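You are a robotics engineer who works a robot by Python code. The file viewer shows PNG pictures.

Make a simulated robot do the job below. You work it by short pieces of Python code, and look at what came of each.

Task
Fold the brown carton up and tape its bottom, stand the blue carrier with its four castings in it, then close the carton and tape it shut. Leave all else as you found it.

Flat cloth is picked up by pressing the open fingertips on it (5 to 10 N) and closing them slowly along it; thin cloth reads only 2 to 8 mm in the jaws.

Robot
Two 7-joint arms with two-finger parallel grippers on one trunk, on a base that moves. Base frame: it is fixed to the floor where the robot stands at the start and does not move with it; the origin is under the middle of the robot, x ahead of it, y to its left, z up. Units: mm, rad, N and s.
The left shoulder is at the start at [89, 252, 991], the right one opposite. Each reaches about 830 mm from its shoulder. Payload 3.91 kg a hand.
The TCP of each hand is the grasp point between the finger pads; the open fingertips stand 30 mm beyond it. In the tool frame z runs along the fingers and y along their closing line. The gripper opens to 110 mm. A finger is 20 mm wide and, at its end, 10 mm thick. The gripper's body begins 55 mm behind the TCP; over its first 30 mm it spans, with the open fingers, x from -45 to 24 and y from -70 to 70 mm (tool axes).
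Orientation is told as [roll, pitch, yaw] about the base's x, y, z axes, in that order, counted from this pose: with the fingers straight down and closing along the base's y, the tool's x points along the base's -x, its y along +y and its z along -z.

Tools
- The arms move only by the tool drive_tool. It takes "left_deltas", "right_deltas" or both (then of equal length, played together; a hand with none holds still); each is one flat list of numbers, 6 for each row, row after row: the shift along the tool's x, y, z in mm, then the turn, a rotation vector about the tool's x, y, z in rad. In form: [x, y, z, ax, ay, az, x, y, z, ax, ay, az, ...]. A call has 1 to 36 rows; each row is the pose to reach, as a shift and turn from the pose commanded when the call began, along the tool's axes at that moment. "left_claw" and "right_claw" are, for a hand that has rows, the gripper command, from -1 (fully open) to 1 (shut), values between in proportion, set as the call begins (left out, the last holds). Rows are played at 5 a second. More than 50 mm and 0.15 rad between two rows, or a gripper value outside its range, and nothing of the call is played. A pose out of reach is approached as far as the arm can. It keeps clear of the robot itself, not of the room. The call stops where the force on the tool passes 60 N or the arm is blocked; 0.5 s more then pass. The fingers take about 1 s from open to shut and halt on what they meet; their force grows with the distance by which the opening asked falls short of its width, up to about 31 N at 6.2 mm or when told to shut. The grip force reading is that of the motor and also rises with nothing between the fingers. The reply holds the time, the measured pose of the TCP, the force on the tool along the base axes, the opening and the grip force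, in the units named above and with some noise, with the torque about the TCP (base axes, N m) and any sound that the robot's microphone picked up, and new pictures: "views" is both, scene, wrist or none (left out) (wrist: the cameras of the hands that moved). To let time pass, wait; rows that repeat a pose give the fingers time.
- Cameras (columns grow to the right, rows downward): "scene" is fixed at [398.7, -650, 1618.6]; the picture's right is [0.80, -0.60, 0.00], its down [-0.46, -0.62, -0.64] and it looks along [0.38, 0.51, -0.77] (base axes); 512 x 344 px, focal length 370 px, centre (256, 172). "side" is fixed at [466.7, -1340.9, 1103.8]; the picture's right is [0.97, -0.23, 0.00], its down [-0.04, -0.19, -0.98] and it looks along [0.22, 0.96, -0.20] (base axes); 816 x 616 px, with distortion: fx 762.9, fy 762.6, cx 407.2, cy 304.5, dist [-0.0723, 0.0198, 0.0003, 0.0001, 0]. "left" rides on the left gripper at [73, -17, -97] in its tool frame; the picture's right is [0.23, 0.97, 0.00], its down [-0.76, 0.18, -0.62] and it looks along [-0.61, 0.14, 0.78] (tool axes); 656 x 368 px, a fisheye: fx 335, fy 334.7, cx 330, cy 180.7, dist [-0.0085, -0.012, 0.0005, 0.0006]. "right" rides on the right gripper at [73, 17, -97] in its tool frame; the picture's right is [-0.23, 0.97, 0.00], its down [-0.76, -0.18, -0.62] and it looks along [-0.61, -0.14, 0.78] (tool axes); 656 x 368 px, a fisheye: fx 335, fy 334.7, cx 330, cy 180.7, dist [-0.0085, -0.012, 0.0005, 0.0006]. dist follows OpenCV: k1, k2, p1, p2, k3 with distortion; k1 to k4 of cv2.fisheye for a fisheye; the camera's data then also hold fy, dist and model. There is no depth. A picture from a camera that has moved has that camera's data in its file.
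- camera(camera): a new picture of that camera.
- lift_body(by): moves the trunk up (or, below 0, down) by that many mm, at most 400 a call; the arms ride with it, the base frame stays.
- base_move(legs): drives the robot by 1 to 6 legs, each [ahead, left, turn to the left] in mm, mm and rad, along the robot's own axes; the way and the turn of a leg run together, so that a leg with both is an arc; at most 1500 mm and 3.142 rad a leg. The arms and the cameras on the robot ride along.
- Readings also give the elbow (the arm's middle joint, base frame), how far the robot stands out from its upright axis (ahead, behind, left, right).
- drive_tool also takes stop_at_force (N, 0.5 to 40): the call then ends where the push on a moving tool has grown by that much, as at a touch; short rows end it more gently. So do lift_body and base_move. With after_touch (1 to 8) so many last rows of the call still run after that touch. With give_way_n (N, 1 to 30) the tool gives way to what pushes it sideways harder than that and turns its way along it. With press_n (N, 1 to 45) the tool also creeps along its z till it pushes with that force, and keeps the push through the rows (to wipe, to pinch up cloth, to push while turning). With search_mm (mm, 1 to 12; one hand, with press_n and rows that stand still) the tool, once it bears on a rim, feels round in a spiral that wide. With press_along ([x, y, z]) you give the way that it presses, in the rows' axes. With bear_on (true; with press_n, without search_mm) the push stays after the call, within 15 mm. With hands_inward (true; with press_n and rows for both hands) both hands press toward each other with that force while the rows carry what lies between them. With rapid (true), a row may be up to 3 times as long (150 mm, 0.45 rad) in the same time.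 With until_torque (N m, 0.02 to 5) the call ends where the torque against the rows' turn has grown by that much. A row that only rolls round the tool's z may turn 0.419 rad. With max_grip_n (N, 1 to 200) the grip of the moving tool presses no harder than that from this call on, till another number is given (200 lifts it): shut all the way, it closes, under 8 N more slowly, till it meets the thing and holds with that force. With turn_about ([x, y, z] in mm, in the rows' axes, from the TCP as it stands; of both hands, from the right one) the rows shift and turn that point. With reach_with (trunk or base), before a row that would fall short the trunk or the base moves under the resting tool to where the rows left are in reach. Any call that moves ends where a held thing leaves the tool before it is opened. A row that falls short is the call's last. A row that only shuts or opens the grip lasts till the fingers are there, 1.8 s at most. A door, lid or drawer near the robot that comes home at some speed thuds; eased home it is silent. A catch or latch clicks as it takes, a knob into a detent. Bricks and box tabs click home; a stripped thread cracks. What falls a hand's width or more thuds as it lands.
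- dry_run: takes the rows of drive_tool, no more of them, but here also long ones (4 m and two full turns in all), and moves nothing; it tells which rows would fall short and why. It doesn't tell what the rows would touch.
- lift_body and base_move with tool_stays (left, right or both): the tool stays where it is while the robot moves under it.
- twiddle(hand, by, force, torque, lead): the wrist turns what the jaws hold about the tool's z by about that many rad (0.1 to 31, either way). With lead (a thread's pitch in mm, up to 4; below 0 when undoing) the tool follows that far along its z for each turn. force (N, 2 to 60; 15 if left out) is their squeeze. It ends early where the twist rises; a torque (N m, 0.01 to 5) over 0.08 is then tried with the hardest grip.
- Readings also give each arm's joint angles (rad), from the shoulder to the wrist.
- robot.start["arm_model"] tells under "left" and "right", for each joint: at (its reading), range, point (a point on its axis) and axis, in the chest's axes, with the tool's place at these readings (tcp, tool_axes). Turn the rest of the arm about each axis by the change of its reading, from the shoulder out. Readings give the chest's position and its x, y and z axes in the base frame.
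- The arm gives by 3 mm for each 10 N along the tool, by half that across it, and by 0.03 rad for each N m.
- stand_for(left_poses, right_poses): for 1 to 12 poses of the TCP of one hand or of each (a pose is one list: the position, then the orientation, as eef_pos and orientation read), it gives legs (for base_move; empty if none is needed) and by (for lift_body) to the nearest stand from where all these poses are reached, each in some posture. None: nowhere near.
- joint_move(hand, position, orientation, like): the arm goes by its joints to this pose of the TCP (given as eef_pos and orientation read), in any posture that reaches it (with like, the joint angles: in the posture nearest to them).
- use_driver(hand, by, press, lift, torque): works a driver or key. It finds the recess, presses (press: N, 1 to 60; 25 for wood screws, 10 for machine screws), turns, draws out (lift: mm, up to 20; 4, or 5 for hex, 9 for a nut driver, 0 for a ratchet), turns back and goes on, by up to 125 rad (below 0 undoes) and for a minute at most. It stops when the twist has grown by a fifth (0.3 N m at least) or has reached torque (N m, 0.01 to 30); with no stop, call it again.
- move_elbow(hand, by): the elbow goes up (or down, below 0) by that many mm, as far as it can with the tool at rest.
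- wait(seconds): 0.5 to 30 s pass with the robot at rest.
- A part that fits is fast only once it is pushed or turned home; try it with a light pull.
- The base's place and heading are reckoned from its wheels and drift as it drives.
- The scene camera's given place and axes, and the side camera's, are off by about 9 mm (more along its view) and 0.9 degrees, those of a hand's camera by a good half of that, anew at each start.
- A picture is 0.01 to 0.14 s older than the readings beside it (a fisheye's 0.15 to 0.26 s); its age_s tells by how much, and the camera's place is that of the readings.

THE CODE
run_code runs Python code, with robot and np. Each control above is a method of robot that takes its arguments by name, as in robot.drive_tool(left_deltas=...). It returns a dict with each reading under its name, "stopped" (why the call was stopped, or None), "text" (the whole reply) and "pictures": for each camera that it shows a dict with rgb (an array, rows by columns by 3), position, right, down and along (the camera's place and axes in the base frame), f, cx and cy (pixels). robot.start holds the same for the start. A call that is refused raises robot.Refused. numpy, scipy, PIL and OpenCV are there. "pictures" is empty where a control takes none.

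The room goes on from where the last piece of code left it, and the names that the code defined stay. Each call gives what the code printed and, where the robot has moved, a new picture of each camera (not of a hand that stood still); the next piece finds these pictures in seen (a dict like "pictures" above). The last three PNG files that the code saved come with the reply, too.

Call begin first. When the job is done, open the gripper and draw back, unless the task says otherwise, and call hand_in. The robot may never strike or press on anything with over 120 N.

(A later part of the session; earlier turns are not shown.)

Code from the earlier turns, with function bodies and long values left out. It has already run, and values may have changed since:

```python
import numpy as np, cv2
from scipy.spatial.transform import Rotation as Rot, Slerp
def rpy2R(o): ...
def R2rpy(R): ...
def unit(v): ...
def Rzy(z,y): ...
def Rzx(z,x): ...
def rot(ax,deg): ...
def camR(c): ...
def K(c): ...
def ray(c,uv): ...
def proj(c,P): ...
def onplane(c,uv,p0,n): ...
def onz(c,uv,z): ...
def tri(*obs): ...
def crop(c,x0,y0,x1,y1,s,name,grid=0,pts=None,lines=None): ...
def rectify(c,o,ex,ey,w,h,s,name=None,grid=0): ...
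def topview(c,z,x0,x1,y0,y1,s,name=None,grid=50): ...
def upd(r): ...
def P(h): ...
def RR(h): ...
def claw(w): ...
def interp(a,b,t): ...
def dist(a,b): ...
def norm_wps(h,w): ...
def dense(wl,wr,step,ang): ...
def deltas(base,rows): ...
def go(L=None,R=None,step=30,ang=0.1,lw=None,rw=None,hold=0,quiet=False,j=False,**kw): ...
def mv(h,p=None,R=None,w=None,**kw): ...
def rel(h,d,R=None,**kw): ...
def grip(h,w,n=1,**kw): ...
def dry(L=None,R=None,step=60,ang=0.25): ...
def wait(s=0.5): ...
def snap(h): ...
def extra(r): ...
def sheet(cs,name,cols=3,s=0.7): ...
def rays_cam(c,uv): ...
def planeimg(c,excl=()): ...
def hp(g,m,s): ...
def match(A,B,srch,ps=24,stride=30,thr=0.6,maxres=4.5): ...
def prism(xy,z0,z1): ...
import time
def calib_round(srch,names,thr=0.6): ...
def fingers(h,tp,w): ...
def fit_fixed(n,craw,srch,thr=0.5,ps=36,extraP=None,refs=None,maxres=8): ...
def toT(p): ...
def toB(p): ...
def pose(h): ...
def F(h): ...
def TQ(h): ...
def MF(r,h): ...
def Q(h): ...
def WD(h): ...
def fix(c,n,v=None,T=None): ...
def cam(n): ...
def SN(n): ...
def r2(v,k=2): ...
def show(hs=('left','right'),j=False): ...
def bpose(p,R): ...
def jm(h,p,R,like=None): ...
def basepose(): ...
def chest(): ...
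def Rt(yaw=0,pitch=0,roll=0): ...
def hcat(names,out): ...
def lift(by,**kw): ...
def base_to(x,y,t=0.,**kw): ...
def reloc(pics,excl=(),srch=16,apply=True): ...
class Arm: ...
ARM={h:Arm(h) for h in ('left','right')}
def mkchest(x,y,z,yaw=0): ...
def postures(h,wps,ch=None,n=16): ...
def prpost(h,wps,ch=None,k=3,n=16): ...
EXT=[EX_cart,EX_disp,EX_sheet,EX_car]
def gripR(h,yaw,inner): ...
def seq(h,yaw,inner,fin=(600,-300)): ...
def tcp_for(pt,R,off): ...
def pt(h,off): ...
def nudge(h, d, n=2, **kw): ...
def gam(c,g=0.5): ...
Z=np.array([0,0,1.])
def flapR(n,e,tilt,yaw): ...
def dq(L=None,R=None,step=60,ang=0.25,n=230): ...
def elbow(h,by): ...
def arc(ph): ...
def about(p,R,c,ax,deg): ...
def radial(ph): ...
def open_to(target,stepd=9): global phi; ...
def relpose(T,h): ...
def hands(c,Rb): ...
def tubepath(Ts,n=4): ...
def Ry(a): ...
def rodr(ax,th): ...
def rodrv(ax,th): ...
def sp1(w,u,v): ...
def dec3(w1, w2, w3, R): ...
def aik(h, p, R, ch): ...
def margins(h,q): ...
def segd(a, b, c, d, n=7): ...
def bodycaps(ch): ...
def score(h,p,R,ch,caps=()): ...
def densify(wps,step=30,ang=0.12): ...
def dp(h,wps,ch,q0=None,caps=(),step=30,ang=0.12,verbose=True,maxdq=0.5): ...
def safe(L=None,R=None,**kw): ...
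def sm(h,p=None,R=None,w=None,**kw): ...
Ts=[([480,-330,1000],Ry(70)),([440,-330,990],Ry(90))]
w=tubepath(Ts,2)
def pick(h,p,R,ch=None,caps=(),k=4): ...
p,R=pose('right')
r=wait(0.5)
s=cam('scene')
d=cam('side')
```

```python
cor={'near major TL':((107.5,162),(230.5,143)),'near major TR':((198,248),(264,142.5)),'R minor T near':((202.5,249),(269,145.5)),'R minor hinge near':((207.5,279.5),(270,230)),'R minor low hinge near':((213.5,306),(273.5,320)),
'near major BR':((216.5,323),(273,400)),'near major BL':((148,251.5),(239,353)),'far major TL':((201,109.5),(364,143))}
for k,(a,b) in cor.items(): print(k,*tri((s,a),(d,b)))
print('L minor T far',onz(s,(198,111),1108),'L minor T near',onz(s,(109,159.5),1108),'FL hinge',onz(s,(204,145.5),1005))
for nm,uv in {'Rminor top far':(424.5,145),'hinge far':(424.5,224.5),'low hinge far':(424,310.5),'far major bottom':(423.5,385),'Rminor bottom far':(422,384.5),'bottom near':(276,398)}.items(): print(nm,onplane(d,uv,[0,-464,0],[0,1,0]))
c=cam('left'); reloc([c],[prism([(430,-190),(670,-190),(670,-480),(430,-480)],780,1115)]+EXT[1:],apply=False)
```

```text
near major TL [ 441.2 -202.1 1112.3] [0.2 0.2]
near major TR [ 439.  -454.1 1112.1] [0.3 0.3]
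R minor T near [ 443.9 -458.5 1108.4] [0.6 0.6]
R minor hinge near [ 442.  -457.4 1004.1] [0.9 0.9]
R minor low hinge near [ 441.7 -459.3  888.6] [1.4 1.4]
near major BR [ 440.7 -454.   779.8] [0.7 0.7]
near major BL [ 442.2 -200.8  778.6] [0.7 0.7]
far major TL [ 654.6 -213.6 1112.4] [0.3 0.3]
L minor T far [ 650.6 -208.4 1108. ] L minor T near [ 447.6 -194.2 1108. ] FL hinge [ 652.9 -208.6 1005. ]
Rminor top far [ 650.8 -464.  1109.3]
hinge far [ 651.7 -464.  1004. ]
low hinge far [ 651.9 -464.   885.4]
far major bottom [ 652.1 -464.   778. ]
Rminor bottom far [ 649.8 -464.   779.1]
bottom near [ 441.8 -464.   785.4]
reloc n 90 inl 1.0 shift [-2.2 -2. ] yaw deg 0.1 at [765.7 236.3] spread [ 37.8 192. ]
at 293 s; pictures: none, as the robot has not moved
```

```python
grip('right',0,n=4); nudge('right',[0,8,0],4); r=wait(0.6); print(MF(r,'right'),P('right'))
def foldpose(hc,inw,al,r,tilt,camlow,gap=0.):
    # hc: hinge middle, inw: horizontal unit vector into the box, al: flap angle from upright (deg), tilt: fingers' lean from vertical (deg), pointing inward
    a=np.radians(al); t=np.radians(tilt); inw=np.array(inw,float)
    u=Z*np.cos(a)+inw*np.sin(a); no=-inw*np.cos(a)+Z*np.sin(a); z=inw*np.sin(t)-Z*np.cos(t); R=Rzx(z,-inw*camlow-Z*0.001*camlow)
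    tip=np.array(hc,float)+u*r+no*(1.5+gap+10*abs(R[:,0]@no))
    return tip-30*z,R
def foldpath(hc,inw,a0,a1,camlow,r=80,t0=45,t1=22,da=10):
    n=int(np.ceil(abs(a1-a0)/da)); return [foldpose(hc,inw,a,r,np.interp(a,[0,110],[t0,t1]),camlow) for a in np.linspace(a0,a1,n+1)]
hcL=[547,-199,1004]; hcR=[546,-459,1004]
for camlow in (1,-1):
    w=[foldpose(hcL,[0,-1,0],0,80,45,camlow,gap=150)]+foldpath(hcL,[0,-1,0],0,120,camlow,da=60)
    dp('left',w,chest(),verbose=2)
print(r2(Q('left')))
```

```text
R p [ 653.5 -429.6 1092.8] z [0.02, 0.4, -0.92] y [-1.0, 0.01, -0.02] F [ 0.2  0.1 -0.2] T [-0.01, 0.04, 0.0] w 3.0 g 31.1
[ 0.4 -0.1 -0.3] [ 653.4 -422.4 1092.4]
left margin 0.61
     [1.72, 1.04, -1.37, 1.4, 2.24, -1.4, -1.26] [ 249.  190. 1214.]
     [1.64, 0.83, -1.26, 1.58, 2.04, -1.22, -0.91] [ 300.  143. 1192.]
     [1.76, 0.61, -1.47, 1.57, 1.86, -1.18, -0.67] [ 346.   84. 1214.]
     [1.76, 0.51, -1.63, 1.52, 1.73, -1.15, -0.61] [ 361.   53. 1207.]
left margin 0.71
     [1.97, 1.04, -1.76, 1.4, -0.72, 1.29, -1.36] [ 248.  190. 1252.]
     [1.85, 0.85, -1.57, 1.58, -0.92, 1.09, -1.0] [ 298.  148. 1235.]
     [1.94, 0.61, -1.72, 1.57, -1.11, 1.03, -0.74] [ 345.   83. 1256.]
     [1.81, 0.5, -1.71, 1.52, -1.35, 1.1, -0.62] [ 362.   52. 1221.]
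[2.47, 1.15, -2.3, 2.23, 1.4, -0.58, -2.94]
at 296 s; pictures: scene, right, side
```

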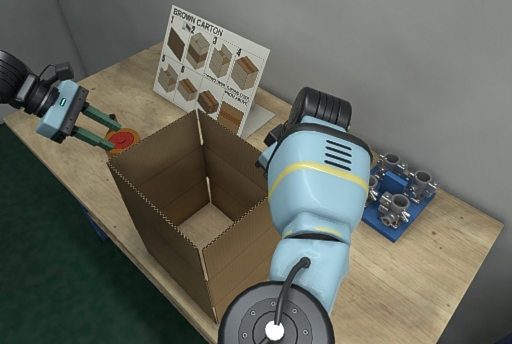

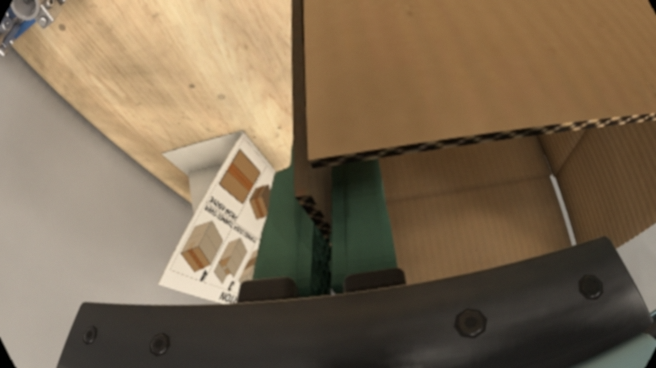

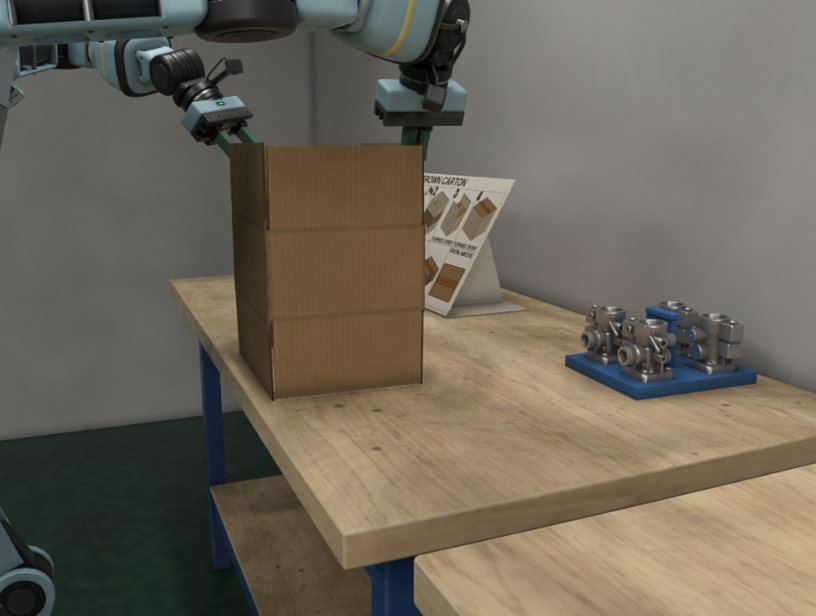

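```python
p1,R1=foldpose(hcL,[0,-1,0],0,80,45,1,gap=110)
p,R=pose('left'); print(p1, r2(Rot.from_matrix(R.T@R1).as_rotvec()))
sm('left',[(p+[0,30,10],R@rot([0,0,1],-30)),(p1,R1)],w=70,j=True)
print(dq(L=foldpath(hcL,[0,-1,0],0,115,1)))
```

```text
[ 547.   -59.2 1105.2] [-0.09, -0.79, -2.64]
L p [ 546.6  -58.5 1104.4] z [0.0, -0.7, -0.71] y [1.0, 0.0, 0.0] F [-0.  -0.9  0.5] T [-0.03, 0.0, -0.03] w 70.3 g 0.1 q [2.13, 0.98, -2.0, 1.48, 2.52, -1.15, -1.35] el [ 258.9  179.3 1280.2]
[14 rows] every row is in reach
at 302 s; pictures: scene, left, side
```

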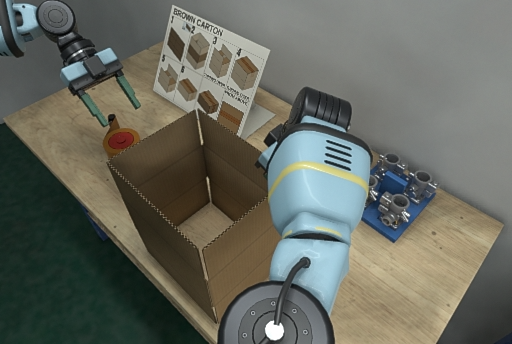

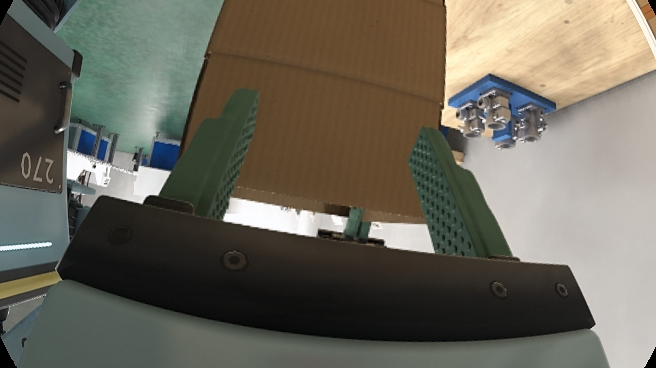

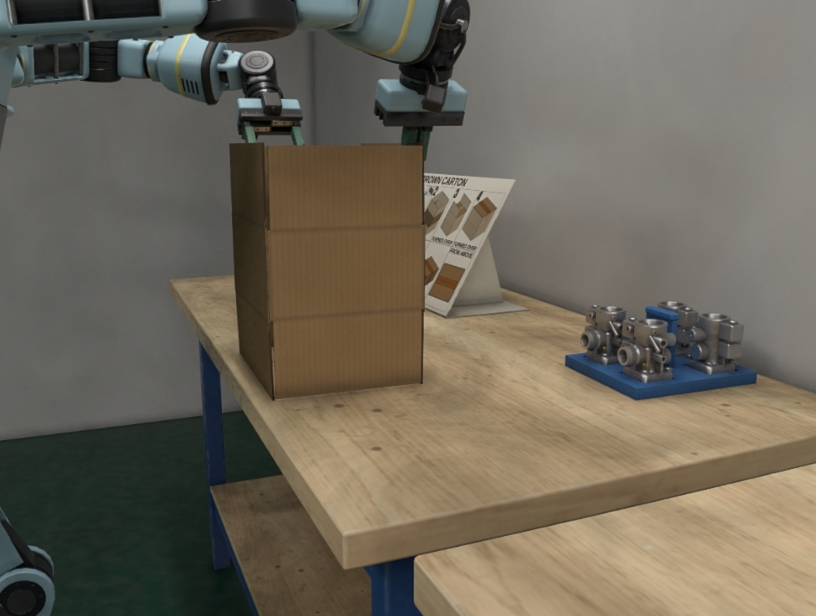

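```python
c=SN('left'); print('hinge ends',onz(c,(207,54),1004),onplane(c,(207,54),hcL,[0,1,0]),onplane(c,(441,104),hcL,[0,1,0]))
sm('left',*foldpose(hcL,[0,-1,0],0,80,45,1,gap=8),quiet=True)
for a0,a1 in ((0,15),(15,45),(45,80)):
    r=mv('left',foldpath(hcL,[0,-1,0],a0,a1,1,da=5),step=8,stop_at_force=8,quiet=True); rr=wait(0.6); print(a1,'L',MF(rr,'left'),'R',MF(rr,'right'))
    if r['stopped']: break
```

```text
hinge ends [ 442.7 -198.6 1004. ] [ 442.6 -199.  1003.8] [ 653.  -199.  1004.3]
15 L [0.1 3.1 1.3] R [-0.4 -2.3 -0.5]
  >> stopped in row 3 (left hand): the force on the tool changed by as much as was asked; the commanded pose now lies on the row's line, as far along as the tool got
45 L [-0.2  2.2  1.9] R [ 0.3 -1.3  0. ]
at 308 s; pictures: scene, left, side
```

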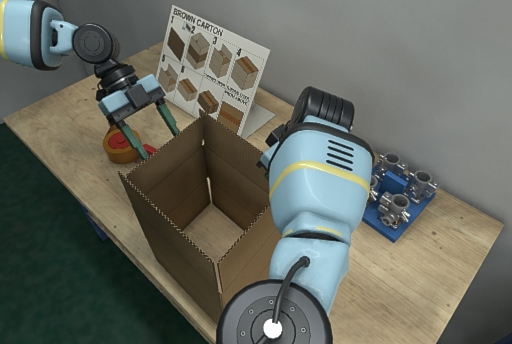

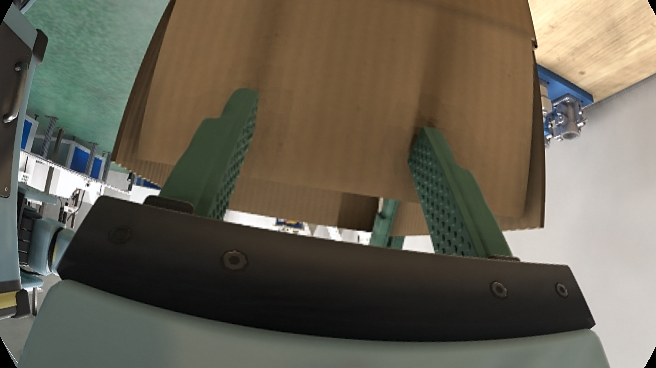

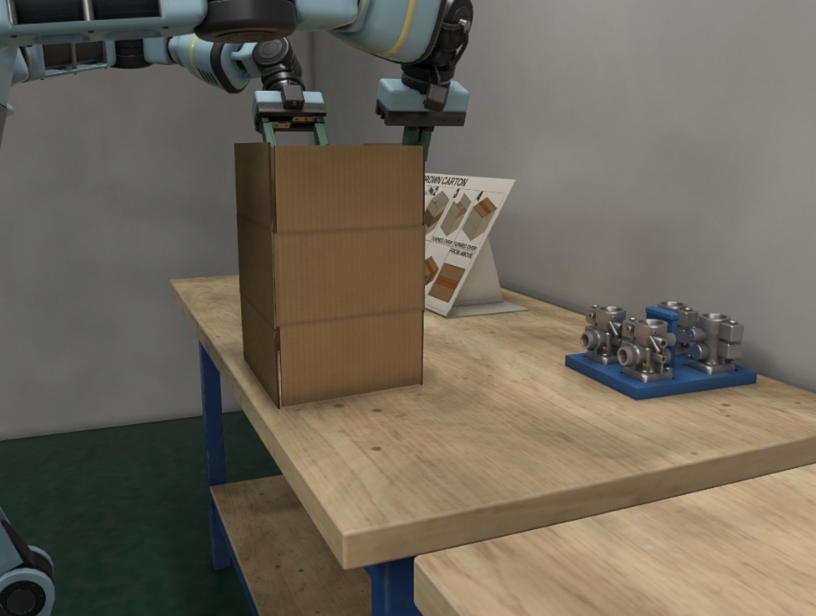

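```python
sm('left',P('left')+[0,25,10],step=8,quiet=True); sm('left',*foldpose(hcL,[0,-1,0],0,80,45,1,gap=90),quiet=True)
wait(0.6); s=cam('scene'); d=cam('side'); c=cam('left')
topview(s,1112,400,700,-520,-150,2.5,'t1.png',20); rectify(c,[400,-199,1130],[1,0,0],[0,0,-1],300,300,2,'t2.png',20); hcat(['t1.png','t2.png'],'a.png')
```

```text
at 312 s; pictures: scene, left, side, a.png
```

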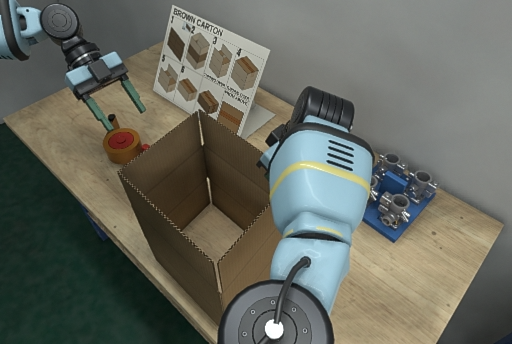

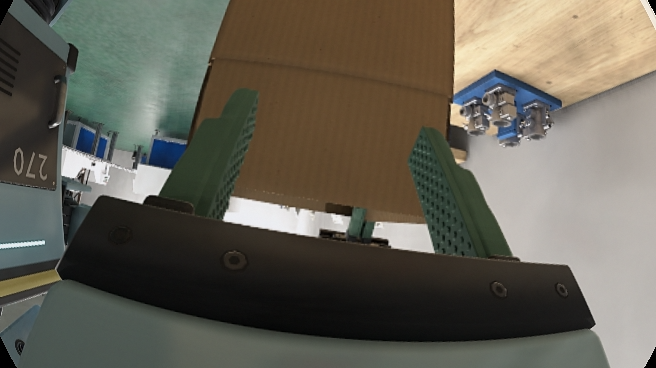

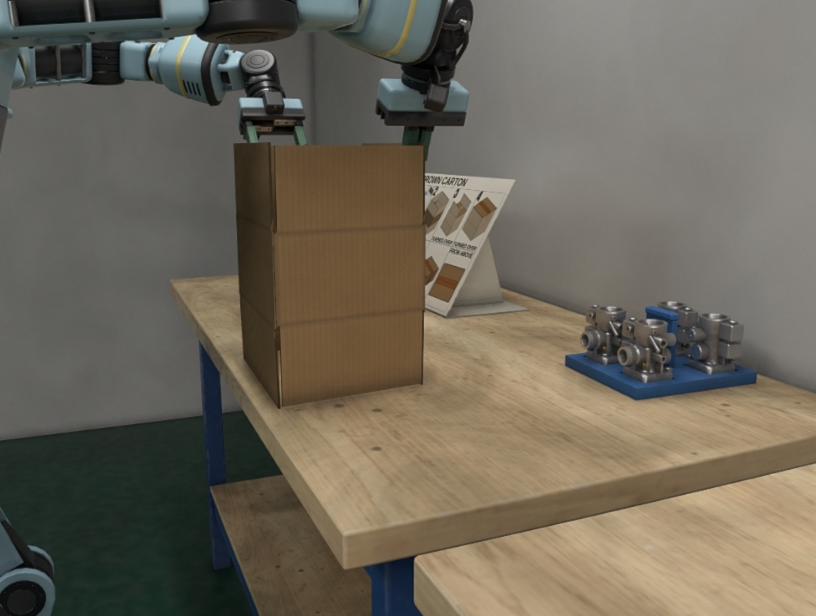

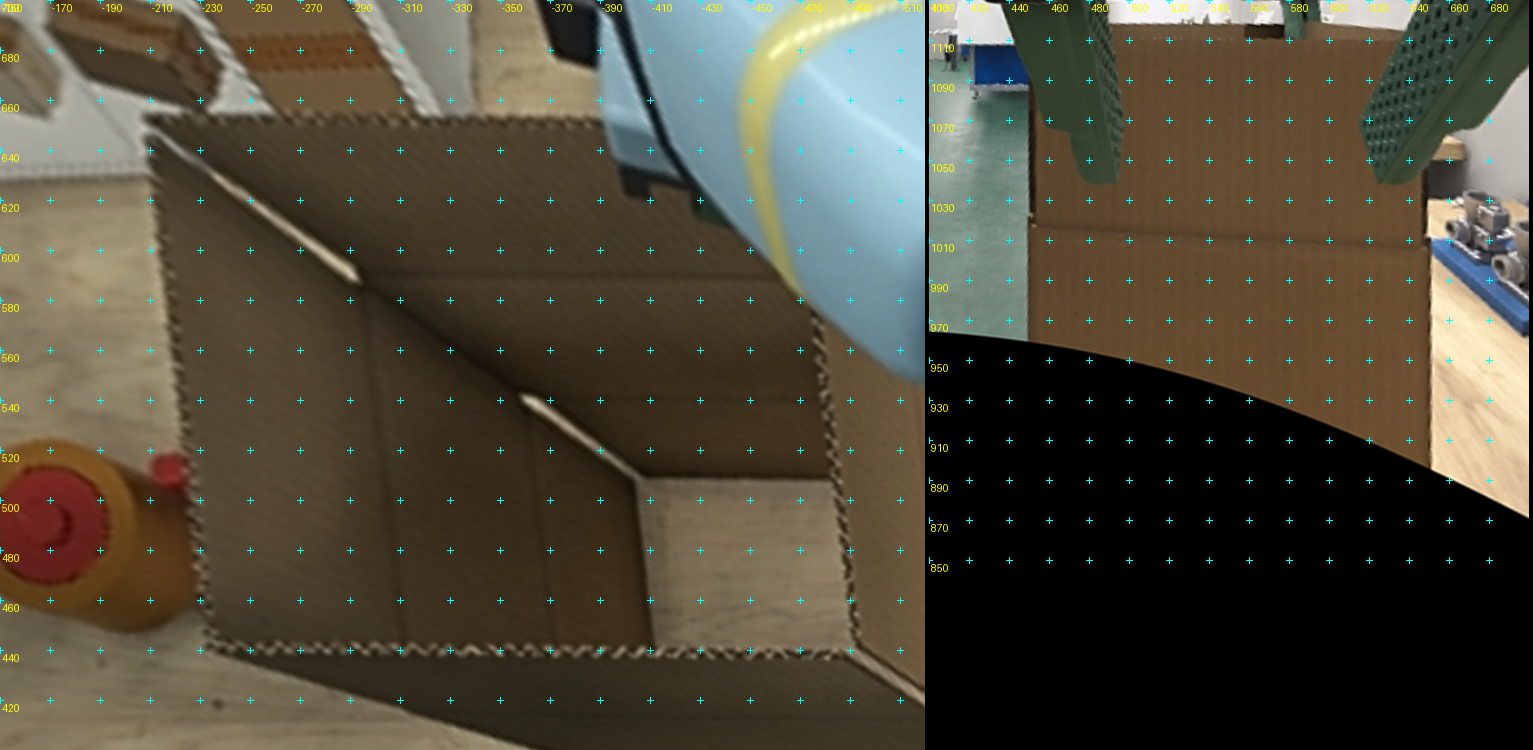

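```python
nudge('right',[0,-25,0],8); grip('right',25,n=3)
p,R=pose('right'); sm('right',[(p-R[:,2]*70,R),([600,-600,1170],R)],step=20,j=True)
wait(0.6); s=cam('scene'); topview(s,1112,400,700,-520,-150,3,'a.png',20)
for camlow in (1,-1):
    w=[pose('right'),foldpose([546,-490,1004],[0,1,0],0,80,45,camlow,gap=110)]+foldpath([546,-490,1004],[0,1,0],0,120,camlow,da=60)
    dp('right',w,chest(),q0=Q('right'),verbose=2)
```

```text
R p [ 653.1 -449.5 1093.2] z [0.01, 0.4, -0.92] y [-1.0, 0.01, -0.01] F [ 0.2 -0.6  0.9] T [-0.02, 0.01, -0.02] w 25.1 g 0.0
R p [ 600.6 -600.9 1168.4] z [0.01, 0.4, -0.92] y [-1.0, 0.01, -0.01] F [-0.6  0.8 -0.2] T [0.01, -0.0, -0.03] w 25.1 g 0.0 q [2.04, 0.74, -1.56, 1.22, 2.02, -1.55, -1.05] el [ 316.3 -786.  1283.2]
right margin 0.53
     [2.14, 0.74, -1.75, 1.21, 2.14, -1.48, -1.09] [ 313. -788. 1303.]
     [1.8, 1.04, -1.49, 1.45, 2.28, -1.33, -1.24] [ 252. -857. 1224.]
     [1.72, 0.89, -1.38, 1.58, 2.13, -1.19, -0.97] [ 290. -824. 1208.]
     [1.84, 0.67, -1.57, 1.6, 1.94, -1.13, -0.72] [ 338. -768. 1230.]
     [1.78, 0.57, -1.64, 1.56, 1.75, -1.15, -0.64] [ 354. -738. 1209.]
right margin 0.45
     [2.14, 0.74, -1.75, 1.21, 2.14, -1.48, -1.09] [ 313. -788. 1303.]
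     [1.8, 1.04, -1.49, 1.45, 2.28, -1.33, 1.9] [ 252. -857. 1224.]
     [1.8, 0.89, -1.49, 1.58, 2.19, -1.15, 2.14] [ 290. -826. 1223.]
     [1.9, 0.66, -1.66, 1.6, 2.0, -1.08, 2.4] [ 338. -767. 1245.]
     [1.94, 0.54, -1.88, 1.56, 1.92, -1.0, 2.46] [ 358. -731. 1251.]
at 318 s; pictures: scene, right, side, a.png
```

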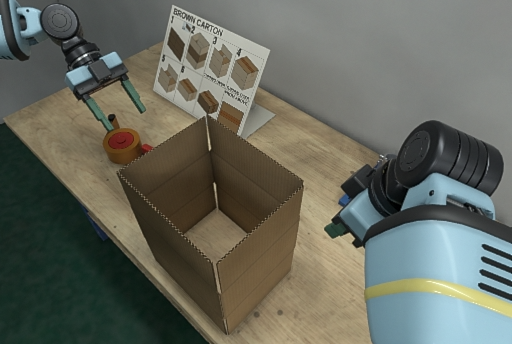

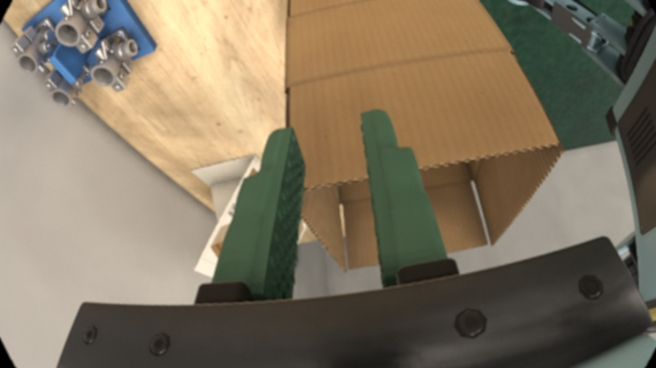

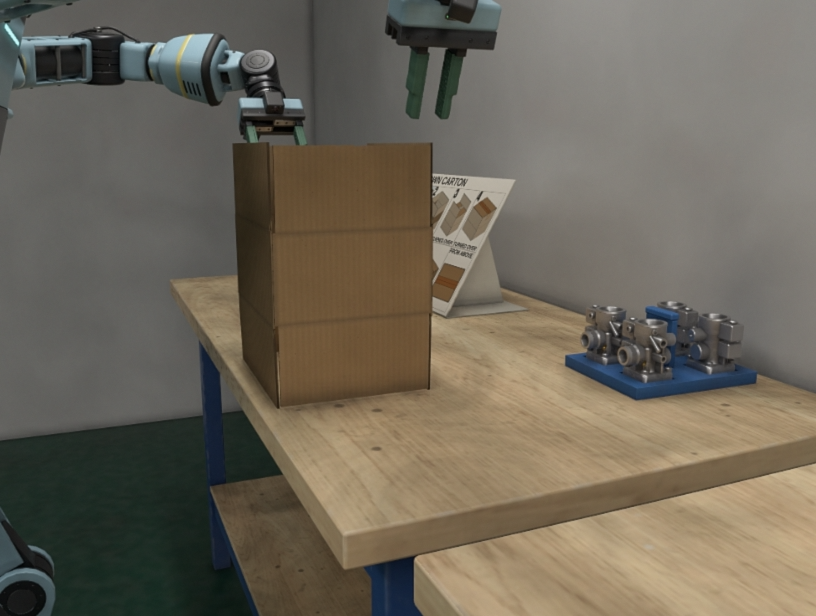

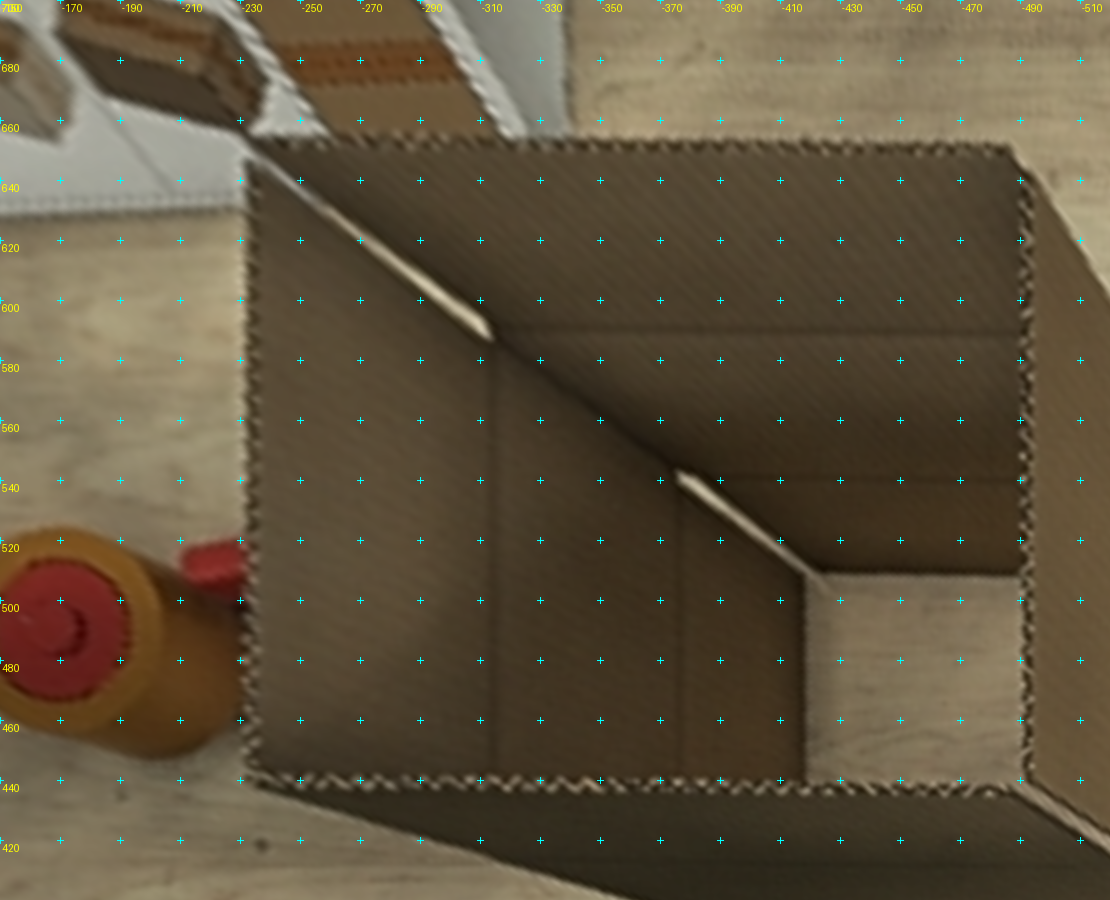

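```python
def EXB(x,y,ztop=1115,hx=115,hy=140): return [prism([(x-hx,y-hy),(x+hx,y-hy),(x+hx,y+hy),(x-hx,y+hy)],780,ztop)]+EXT[1:]
reloc([cam('left'),cam('right')],EXB(545,-360))
hcL=[545.5,-229,1004]; hcR=[545.5,-491,1004]; iL=[0,-1,0]; iR=[0,1,0]
sm('right',*foldpose(hcR,iR,0,80,45,1,gap=70),w=70,quiet=True)
print(dq(L=[foldpose(hcL,iL,0,80,45,1,gap=8)]+foldpath(hcL,iL,0,120,1,t1=25),R=[foldpose(hcR,iR,0,80,45,1,gap=8)]+foldpath(hcR,iR,0,120,1,t1=25)))
safe(L=foldpose(hcL,iL,0,80,45,1,gap=10),R=foldpose(hcR,iR,0,80,45,1,gap=10),quiet=True,hold=1)
def fold2(a0,a1,sf=9):
    r=go(L=foldpath(hcL,iL,a0,a1,1,da=5,t1=25),R=foldpath(hcR,iR,a0,a1,1,da=5,t1=25),step=8,stop_at_force=sf,quiet=True); rr=wait(0.6); print(a1,'L',MF(rr,'left'),'R',MF(rr,'right')); return not r['stopped']
fold2(0,12) and fold2(12,30) and fold2(30,60)
```

```text
reloc n 273 inl 0.99 shift [ 1.6 -0.7] yaw deg 0.32 at [ 962.7 -285.4] spread [75.4 74.7]
[15 rows] every row is in reach
12 L [-0.4  3.1 -0.4] R [ 0.4 -2.7 -0.5]
30 L [-0.4  4.8  0.2] R [ 0.  -4.1  0.1]
60 L [0.4 3.4 2.4] R [-1.  -3.4  1.9]
at 329 s; pictures: scene, right, left, side
```

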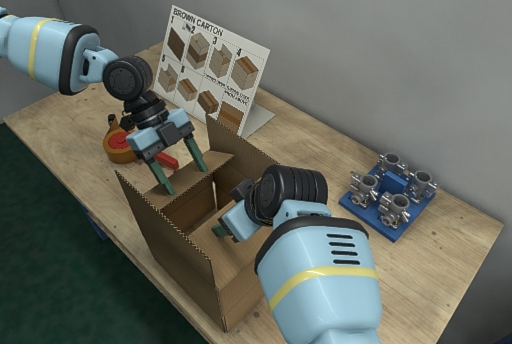

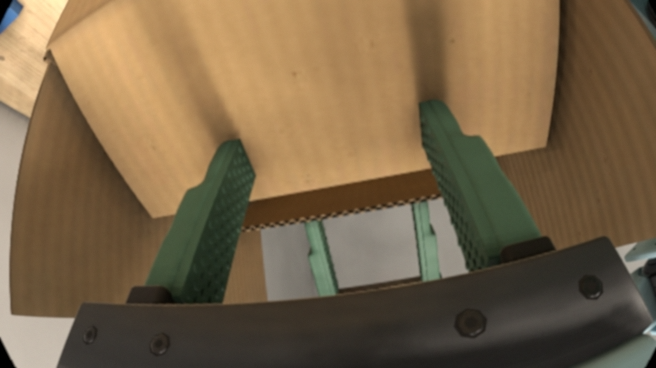

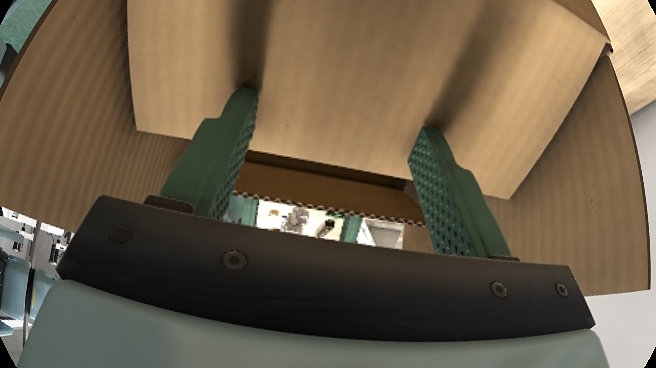

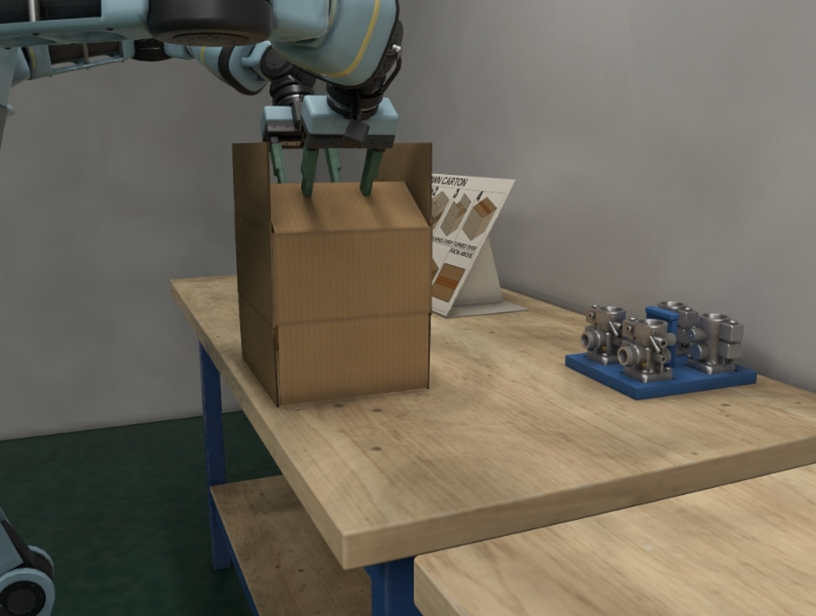

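```python
ok=fold2(60,90) and fold2(90,105) and fold2(105,120)
if ok:
    for a0,a1 in ((120,110),(110,100),(100,90),(90,80),(80,70)): fold2(a0,a1)
```

```text
90 L [-0.2  1.4  3.5] R [ 1.  -1.2  3.6]
105 L [0.2 0.2 2.8] R [-1.1  0.2  2.9]
120 L [ 0.1 -1.6  2.8] R [-0.1  2.2  2.9]
110 L [ 0.7 -0.8  1.4] R [-0.4  0.9  2. ]
100 L [ 0.2 -0.3  0.7] R [0.1 0.1 1.6]
90 L [-0.1 -0.3  0.5] R [-0.4  0.4  0.8]
80 L [ 0.2 -0.2 -0.4] R [-0.3  0.   0. ]
70 L [-0.1 -0.  -0.2] R [ 0.2  0.1 -0.1]
at 345 s; pictures: scene, right, left, side
```

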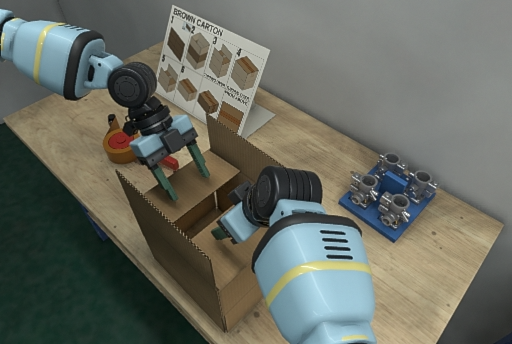

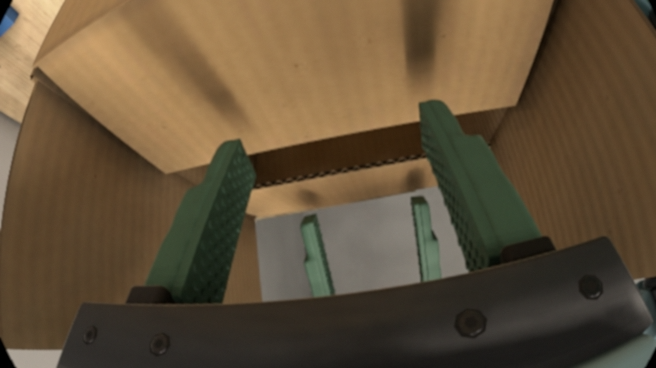

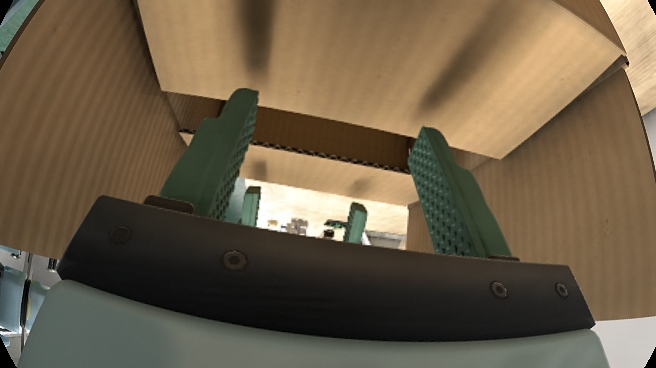

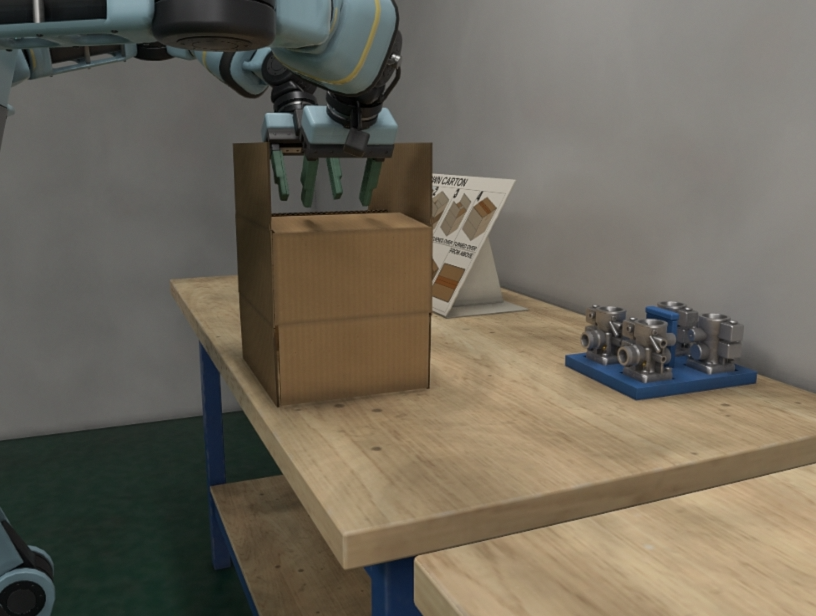

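```python
safe(L=[(P('left')+[0,20,50],None),(P('left')+[0,120,90],None)],R=[(P('right')+[0,-20,50],None),(P('right')+[0,-120,90],None)],quiet=True)
lib8=r'''
def dispT(c,t,s,h,th):
    # pose of the dispenser frame (origin roller centre; axes a,b,n) for box top centre c, travel direction t, roller at (s,h), handle elevation th
    t=np.array(t,float); a=t*np.cos(np.radians(th))+Z*np.sin(np.radians(th)); b=-t*np.sin(np.radians(th))+Z*np.cos(np.radians(th))
    return np.array(c,float)+t*s+Z*h,np.stack([a,b,np.cross(a,b)],1)
def gripT(tau,camrear,ag):
    t=np.radians(tau); z=np.array([-np.sin(t),0,np.cos(t)]); R=Rzx(z,[camrear,0,0])
    return np.array([ag,30,0])+z*(20/np.cos(t)-30),R
def comp(A,B): return A[0]+A[1]@B[0],A[1]@B[1]
def inv(A): return -A[1].T@A[0],A[1].T
'''
open('lib8.py','w').write(lib8); exec(lib8)
def ph1(th1): return [(-165,-50,th1),(-144,-50,th1),(-140,10,th1-10),(-100,12,100),(0,12,95)]
def ph2(): return [(0,12,95),(100,12,70),(140,8,40),(144,-55,28),(150,-55,70)]
import itertools
t0=time.time(); RES=[]
ch=mkchest(0,0,1240)
CH=np.array([[750,50,90],[1002,36.2,73],[1109,29.7,54],[1166,24.8,43],[1236,14.5,12],[1266,8,0.]]); ch=mkchest(0,0,1240)
def quick(h,wps,ch):
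    m=9
    for p,R in wps:
        r=score(h,p,R,ch)
        if r is None: return -9
        m=min(m,r[1].max())
    return m
for h,gs in (('left',(0,30,60,90)),('right',(90,120,150,180))):
  for g in gs:
    t=[np.cos(np.radians(g)),np.sin(np.radians(g)),0]
    for tau,ag in ((0,185),(35,197)):
      for cr_ in (1,-1):
        Gt=gripT(tau,cr_,ag); best={1:[],2:[],3:[]}
        for bx in (350,420,490,560):
          for by in (-300,-200,-100,0,100,200,300):
            v=[]
            for ph in (ph1(125),ph2()):
                w=[comp(dispT([bx,by,1009],t,*k),Gt) for k in ph]; m=quick(h,w,ch)
                if m>0.1: m=dp(h,w,ch,verbose=0,step=90,ang=0.4,maxdq=0.9)[0]
                v.append(m)
            best[1].append((round(float(v[0]),2),bx,by)); best[2].append((round(float(v[1]),2),bx,by)); best[3].append((round(float(min(v)),2),bx,by)); RES.append((h,g,tau,cr_,bx,by,*v))
        print(h,g,'tau',tau,'cam',cr_,'ph1',max(best[1]),'ph2',max(best[2]),'both',sorted(best[3])[::-1][:3])
print(time.time()-t0)
```

```text
left 0 tau 0 cam 1 ph1 (0.42, 560, -200) ph2 (0.09, 350, 0) both [(-9.0, 560, 300), (-9.0, 560, 200), (-9.0, 560, 100)]
left 0 tau 0 cam -1 ph1 (0.42, 560, -200) ph2 (0.09, 350, 0) both [(-9.0, 560, 300), (-9.0, 560, 200), (-9.0, 560, 100)]
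left 0 tau 35 cam 1 ph1 (0.14, 560, -200) ph2 (-9.0, 560, 300) both [(-9.0, 560, 300), (-9.0, 560, 200), (-9.0, 560, 100)]
left 0 tau 35 cam -1 ph1 (0.18, 560, -200) ph2 (-9.0, 560, 300) both [(-9.0, 560, 300), (-9.0, 560, 200), (-9.0, 560, 100)]
left 30 tau 0 cam 1 ph1 (0.38, 560, -100) ph2 (0.48, 420, -200) both [(-0.03, 490, -100), (-0.04, 490, 0), (-0.1, 420, -200)]
left 30 tau 0 cam -1 ph1 (0.38, 560, -100) ph2 (0.48, 420, -200) both [(-0.03, 490, -100), (-0.04, 490, 0), (-0.1, 420, -200)]
left 30 tau 35 cam 1 ph1 (0.07, 560, -100) ph2 (0.03, 350, -300) both [(-0.28, 350, -200), (-0.61, 350, -300), (-0.67, 350, -100)]
left 30 tau 35 cam -1 ph1 (0.07, 560, -100) ph2 (0.03, 350, -300) both [(-0.28, 350, -200), (-0.61, 350, -300), (-0.67, 350, -100)]
left 60 tau 0 cam 1 ph1 (0.29, 560, 100) ph2 (0.54, 560, -100) both [(0.29, 560, 100), (0.17, 560, 0), (0.13, 560, 200)]
left 60 tau 0 cam -1 ph1 (0.29, 560, 100) ph2 (0.54, 560, -100) both [(0.29, 560, 100), (0.17, 560, 0), (0.13, 560, 200)]
left 60 tau 35 cam 1 ph1 (0.27, 560, 200) ph2 (0.58, 560, 0) both [(0.04, 490, 100), (-0.11, 560, 0), (-0.17, 490, 0)]
left 60 tau 35 cam -1 ph1 (0.27, 560, 200) ph2 (0.58, 560, 0) both [(0.04, 490, 100), (-0.11, 560, 0), (-0.17, 490, 0)]
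left 90 tau 0 cam 1 ph1 (0.32, 560, 200) ph2 (0.29, 560, 0) both [(0.27, 560, 300), (0.27, 560, 200), (0.06, 490, 200)]
left 90 tau 0 cam -1 ph1 (0.32, 560, 200) ph2 (0.29, 560, 0) both [(0.27, 560, 300), (0.27, 560, 200), (0.06, 490, 200)]
left 90 tau 35 cam 1 ph1 (0.37, 560, 300) ph2 (0.46, 560, 200) both [(0.37, 560, 300), (0.2, 490, 300), (0.14, 560, 200)]
left 90 tau 35 cam -1 ph1 (0.37, 560, 300) ph2 (0.46, 560, 200) both [(0.37, 560, 300), (0.2, 490, 300), (0.14, 560, 200)]
right 90 tau 0 cam 1 ph1 (0.34, 560, 100) ph2 (0.27, 560, -200) both [(0.27, 560, -200), (0.27, 560, -300), (0.07, 490, -300)]
right 90 tau 0 cam -1 ph1 (0.34, 560, 100) ph2 (0.27, 560, -200) both [(0.27, 560, -200), (0.27, 560, -300), (0.07, 490, -300)]
right 90 tau 35 cam 1 ph1 (0.51, 560, -300) ph2 (0.2, 560, -300) both [(0.2, 560, -300), (0.12, 490, -300), (0.04, 420, -300)]
right 90 tau 35 cam -1 ph1 (0.51, 560, -300) ph2 (0.2, 560, -300) both [(0.2, 560, -300), (0.12, 490, -300), (0.04, 420, -300)]
right 120 tau 0 cam 1 ph1 (0.68, 560, 100) ph2 (0.28, 560, -100) both [(0.28, 560, -100), (0.18, 560, 0), (0.14, 490, 0)]
right 120 tau 0 cam -1 ph1 (0.68, 560, 100) ph2 (0.28, 560, -100) both [(0.28, 560, -100), (0.18, 560, 0), (0.15, 490, 0)]
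right 120 tau 35 cam 1 ph1 (0.72, 560, 0) ph2 (0.14, 560, -200) both [(0.09, 560, -100), (0.03, 490, -100), (-0.01, 490, -200)]
right 120 tau 35 cam -1 ph1 (0.72, 560, 0) ph2 (0.14, 560, -200) both [(0.09, 560, -100), (0.03, 490, -100), (-0.01, 490, -200)]
right 150 tau 0 cam 1 ph1 (0.6, 420, 200) ph2 (0.35, 560, 100) both [(0.02, 490, 100), (0.01, 490, 0), (-0.1, 420, 200)]
right 150 tau 0 cam -1 ph1 (0.6, 420, 200) ph2 (0.4, 560, 100) both [(0.02, 490, 100), (0.01, 490, 0), (-0.1, 420, 200)]
right 150 tau 35 cam 1 ph1 (0.55, 420, 100) ph2 (0.04, 560, 100) both [(-0.28, 350, 200), (-0.41, 420, 200), (-0.52, 420, 100)]
right 150 tau 35 cam -1 ph1 (0.56, 420, 100) ph2 (0.04, 560, 100) both [(-0.28, 350, 200), (-0.41, 420, 200), (-0.52, 420, 100)]
right 180 tau 0 cam 1 ph1 (0.41, 350, 0) ph2 (0.35, 560, -300) both [(-9.0, 560, 300), (-9.0, 560, 200), (-9.0, 560, 100)]
right 180 tau 0 cam -1 ph1 (0.41, 350, 0) ph2 (0.35, 560, -300) both [(-9.0, 560, 300), (-9.0, 560, 200), (-9.0, 560, 100)]
right 180 tau 35 cam 1 ph1 (-9.0, 560, 300) ph2 (0.04, 560, -300) both [(-9.0, 560, 300), (-9.0, 560, 200), (-9.0, 560, 100)]
right 180 tau 35 cam -1 ph1 (-9.0, 560, 300) ph2 (0.04, 560, -300) both [(-9.0, 560, 300), (-9.0, 560, 200), (-9.0, 560, 100)]
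37.643449783325195
at 347 s; pictures: scene, right, left, side
```

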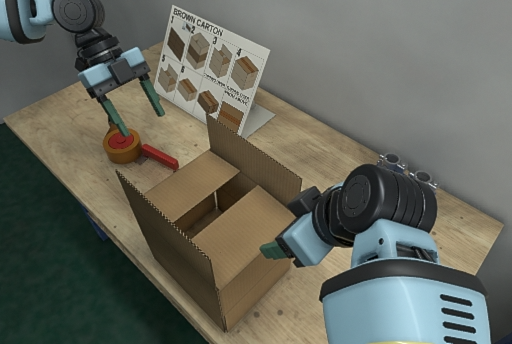

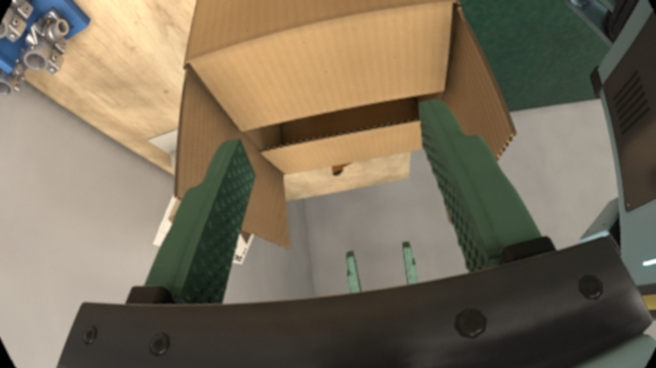

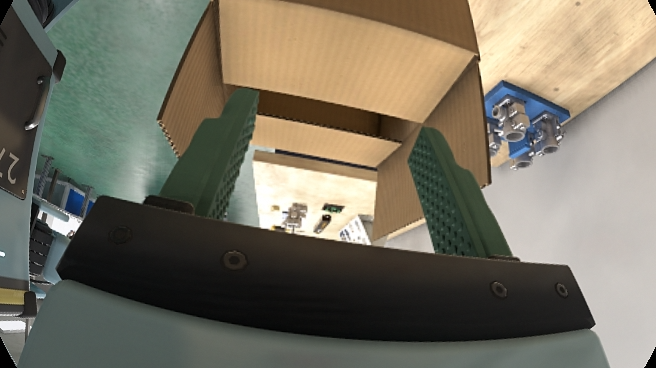

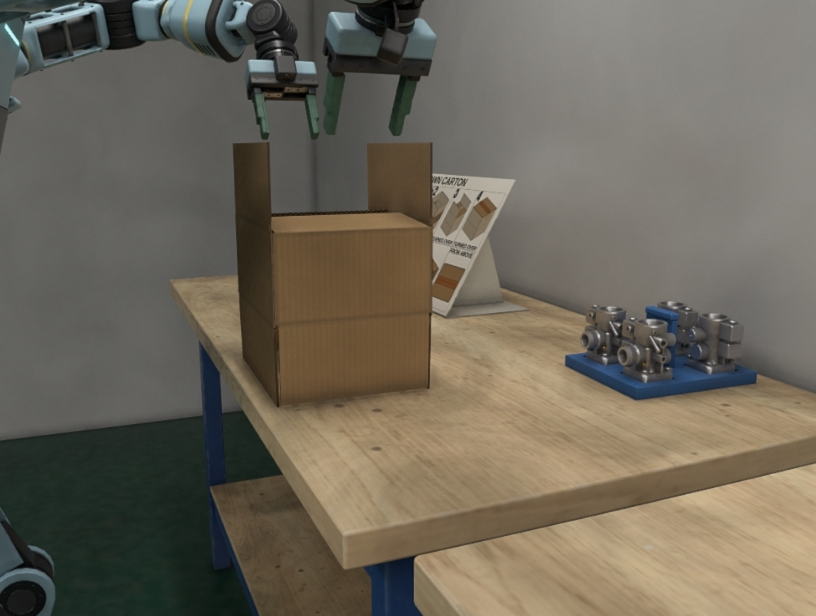

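```python
def ph1(th1): return [(-165,-50,th1),(-144,-50,th1),(-140,10,th1),(-100,12,95),(-10,12,90)]
def ph2(): return [(-10,12,90),(100,12,70),(140,8,42),(144,-62,35),(150,-62,75)]
def Hpose(c,t,s,lat,tilt_t,tilt_n,flip):
    t=np.array(t,float); n=np.cross(t,Z); z=unit(-Z-t*np.tan(np.radians(tilt_t))-n*np.tan(np.radians(tilt_n)))
    R=Rzy(z,(n if tilt_n==0 else t)*flip); return np.array(c,float)+t*s+n*lat-z*30+Z*3,R
def armcaps(h,p,R,ch,q):
    _,_,pts,_=ARM[h].fk(q,ch,True); return [(pts[1],pts[3],62),(pts[3],pts[5],62),(pts[5],p-R[:,2]*70,55),(p-R[:,2]*75-R[:,1]*45,p-R[:,2]*75+R[:,1]*45,35)]
def bestH(h,p,R,ch):
    r=score(h,p,R,ch)
    if r is None: return -9,None
    q=r[0].reshape(-1,7); m=r[1].ravel(); k=m.argmax(); return m[k],q[k]
for cz in (1240,1170):
  ch=mkchest(0,0,cz)
  for g in (180,170,155):
    t=[np.cos(np.radians(g)),np.sin(np.radians(g)),0]
    for tau,ag in ((0,183),(20,187)):
      Gt=gripT(tau,1,ag); out={1:[],2:[]}
      for bx in range(330,720,40):
        for by in range(-300,301,75):
          c=[bx,by,1009]
          for k,ph,Hs in ((1,ph1(112),[Hpose(c,t,65,0,tt,0,f) for tt in (0,15) for f in (1,-1)]),(2,ph2(),[Hpose(c,t,-20,70,0,tn,f) for tn in (35,55) for f in (1,-1)])):
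            mh,qh,Hp=max([(*bestH('left',*Hp,ch),Hp) for Hp in Hs],key=lambda v:v[0])
            if mh<0.15: continue
            w=[comp(dispT(c,t,*kk),Gt) for kk in ph]
            if quick('right',w,ch)<0.1: continue
            m=dp('right',w,ch,verbose=0,step=90,ang=0.4,maxdq=0.9,caps=armcaps('left',*Hp,ch,qh)[:3])[0]
            out[k].append((round(float(min(m,mh)),2),bx,by))
      print(cz,g,'tau',tau,'ph1',sorted(out[1])[::-1][:3],'ph2',sorted(out[2])[::-1][:4])
```

```text
1240 180 tau 0 ph1 [(0.22, 370, 75), (0.22, 370, 0), (0.22, 370, -75)] ph2 [(0.36, 610, 75), (0.36, 570, 150), (0.34, 530, 225), (0.34, 490, 225)]
1240 180 tau 20 ph1 [(0.18, 370, 0), (0.18, 370, -75), (0.18, 370, -150)] ph2 [(0.28, 530, 225), (0.21, 570, 150), (0.17, 610, 75), (0.16, 530, -300)]
1240 170 tau 0 ph1 [(0.25, 410, -150), (0.22, 410, 150), (0.22, 410, 75)] ph2 [(0.38, 570, 150), (0.37, 530, 225), (0.33, 610, 75), (0.33, 570, 225)]
1240 170 tau 20 ph1 [(0.18, 410, 75), (0.18, 410, 0), (0.18, 410, -75)] ph2 [(0.3, 570, 150), (0.28, 610, 150), (0.27, 570, 225), (0.2, 610, 75)]
1240 155 tau 0 ph1 [(0.48, 490, -75), (0.42, 450, -75), (0.36, 450, -150)] ph2 [(0.33, 530, 150), (0.23, 530, 75), (0.19, 570, 75), (0.13, 530, 225)]
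1240 155 tau 20 ph1 [(0.45, 450, -75), (0.36, 450, -150), (0.33, 410, -150)] ph2 [(0.16, 570, 75)]
1170 180 tau 0 ph1 [(0.18, 410, -150)] ph2 [(0.34, 610, 150), (0.3, 570, 225), (0.29, 650, -150), (0.28, 610, -225)]
1170 180 tau 20 ph1 [] ph2 [(0.14, 570, -300)]
1170 170 tau 0 ph1 [(0.22, 450, 150), (0.22, 450, 75), (0.22, 450, 0)] ph2 [(0.38, 610, 150), (0.29, 610, 225), (0.28, 570, 150), (0.26, 570, 225)]
1170 170 tau 20 ph1 [(0.18, 450, 0), (0.18, 410, 150), (0.18, 410, -150)] ph2 []
1170 155 tau 0 ph1 [(0.31, 490, -150), (0.22, 530, 150), (0.22, 530, 75)] ph2 [(0.19, 570, 75), (0.18, 570, 150), (-0.05, 570, 225)]
1170 155 tau 20 ph1 [(0.26, 490, -150), (0.18, 490, 225), (0.18, 490, 150)] ph2 []
at 347 s; pictures: none, as the robot has not moved
```

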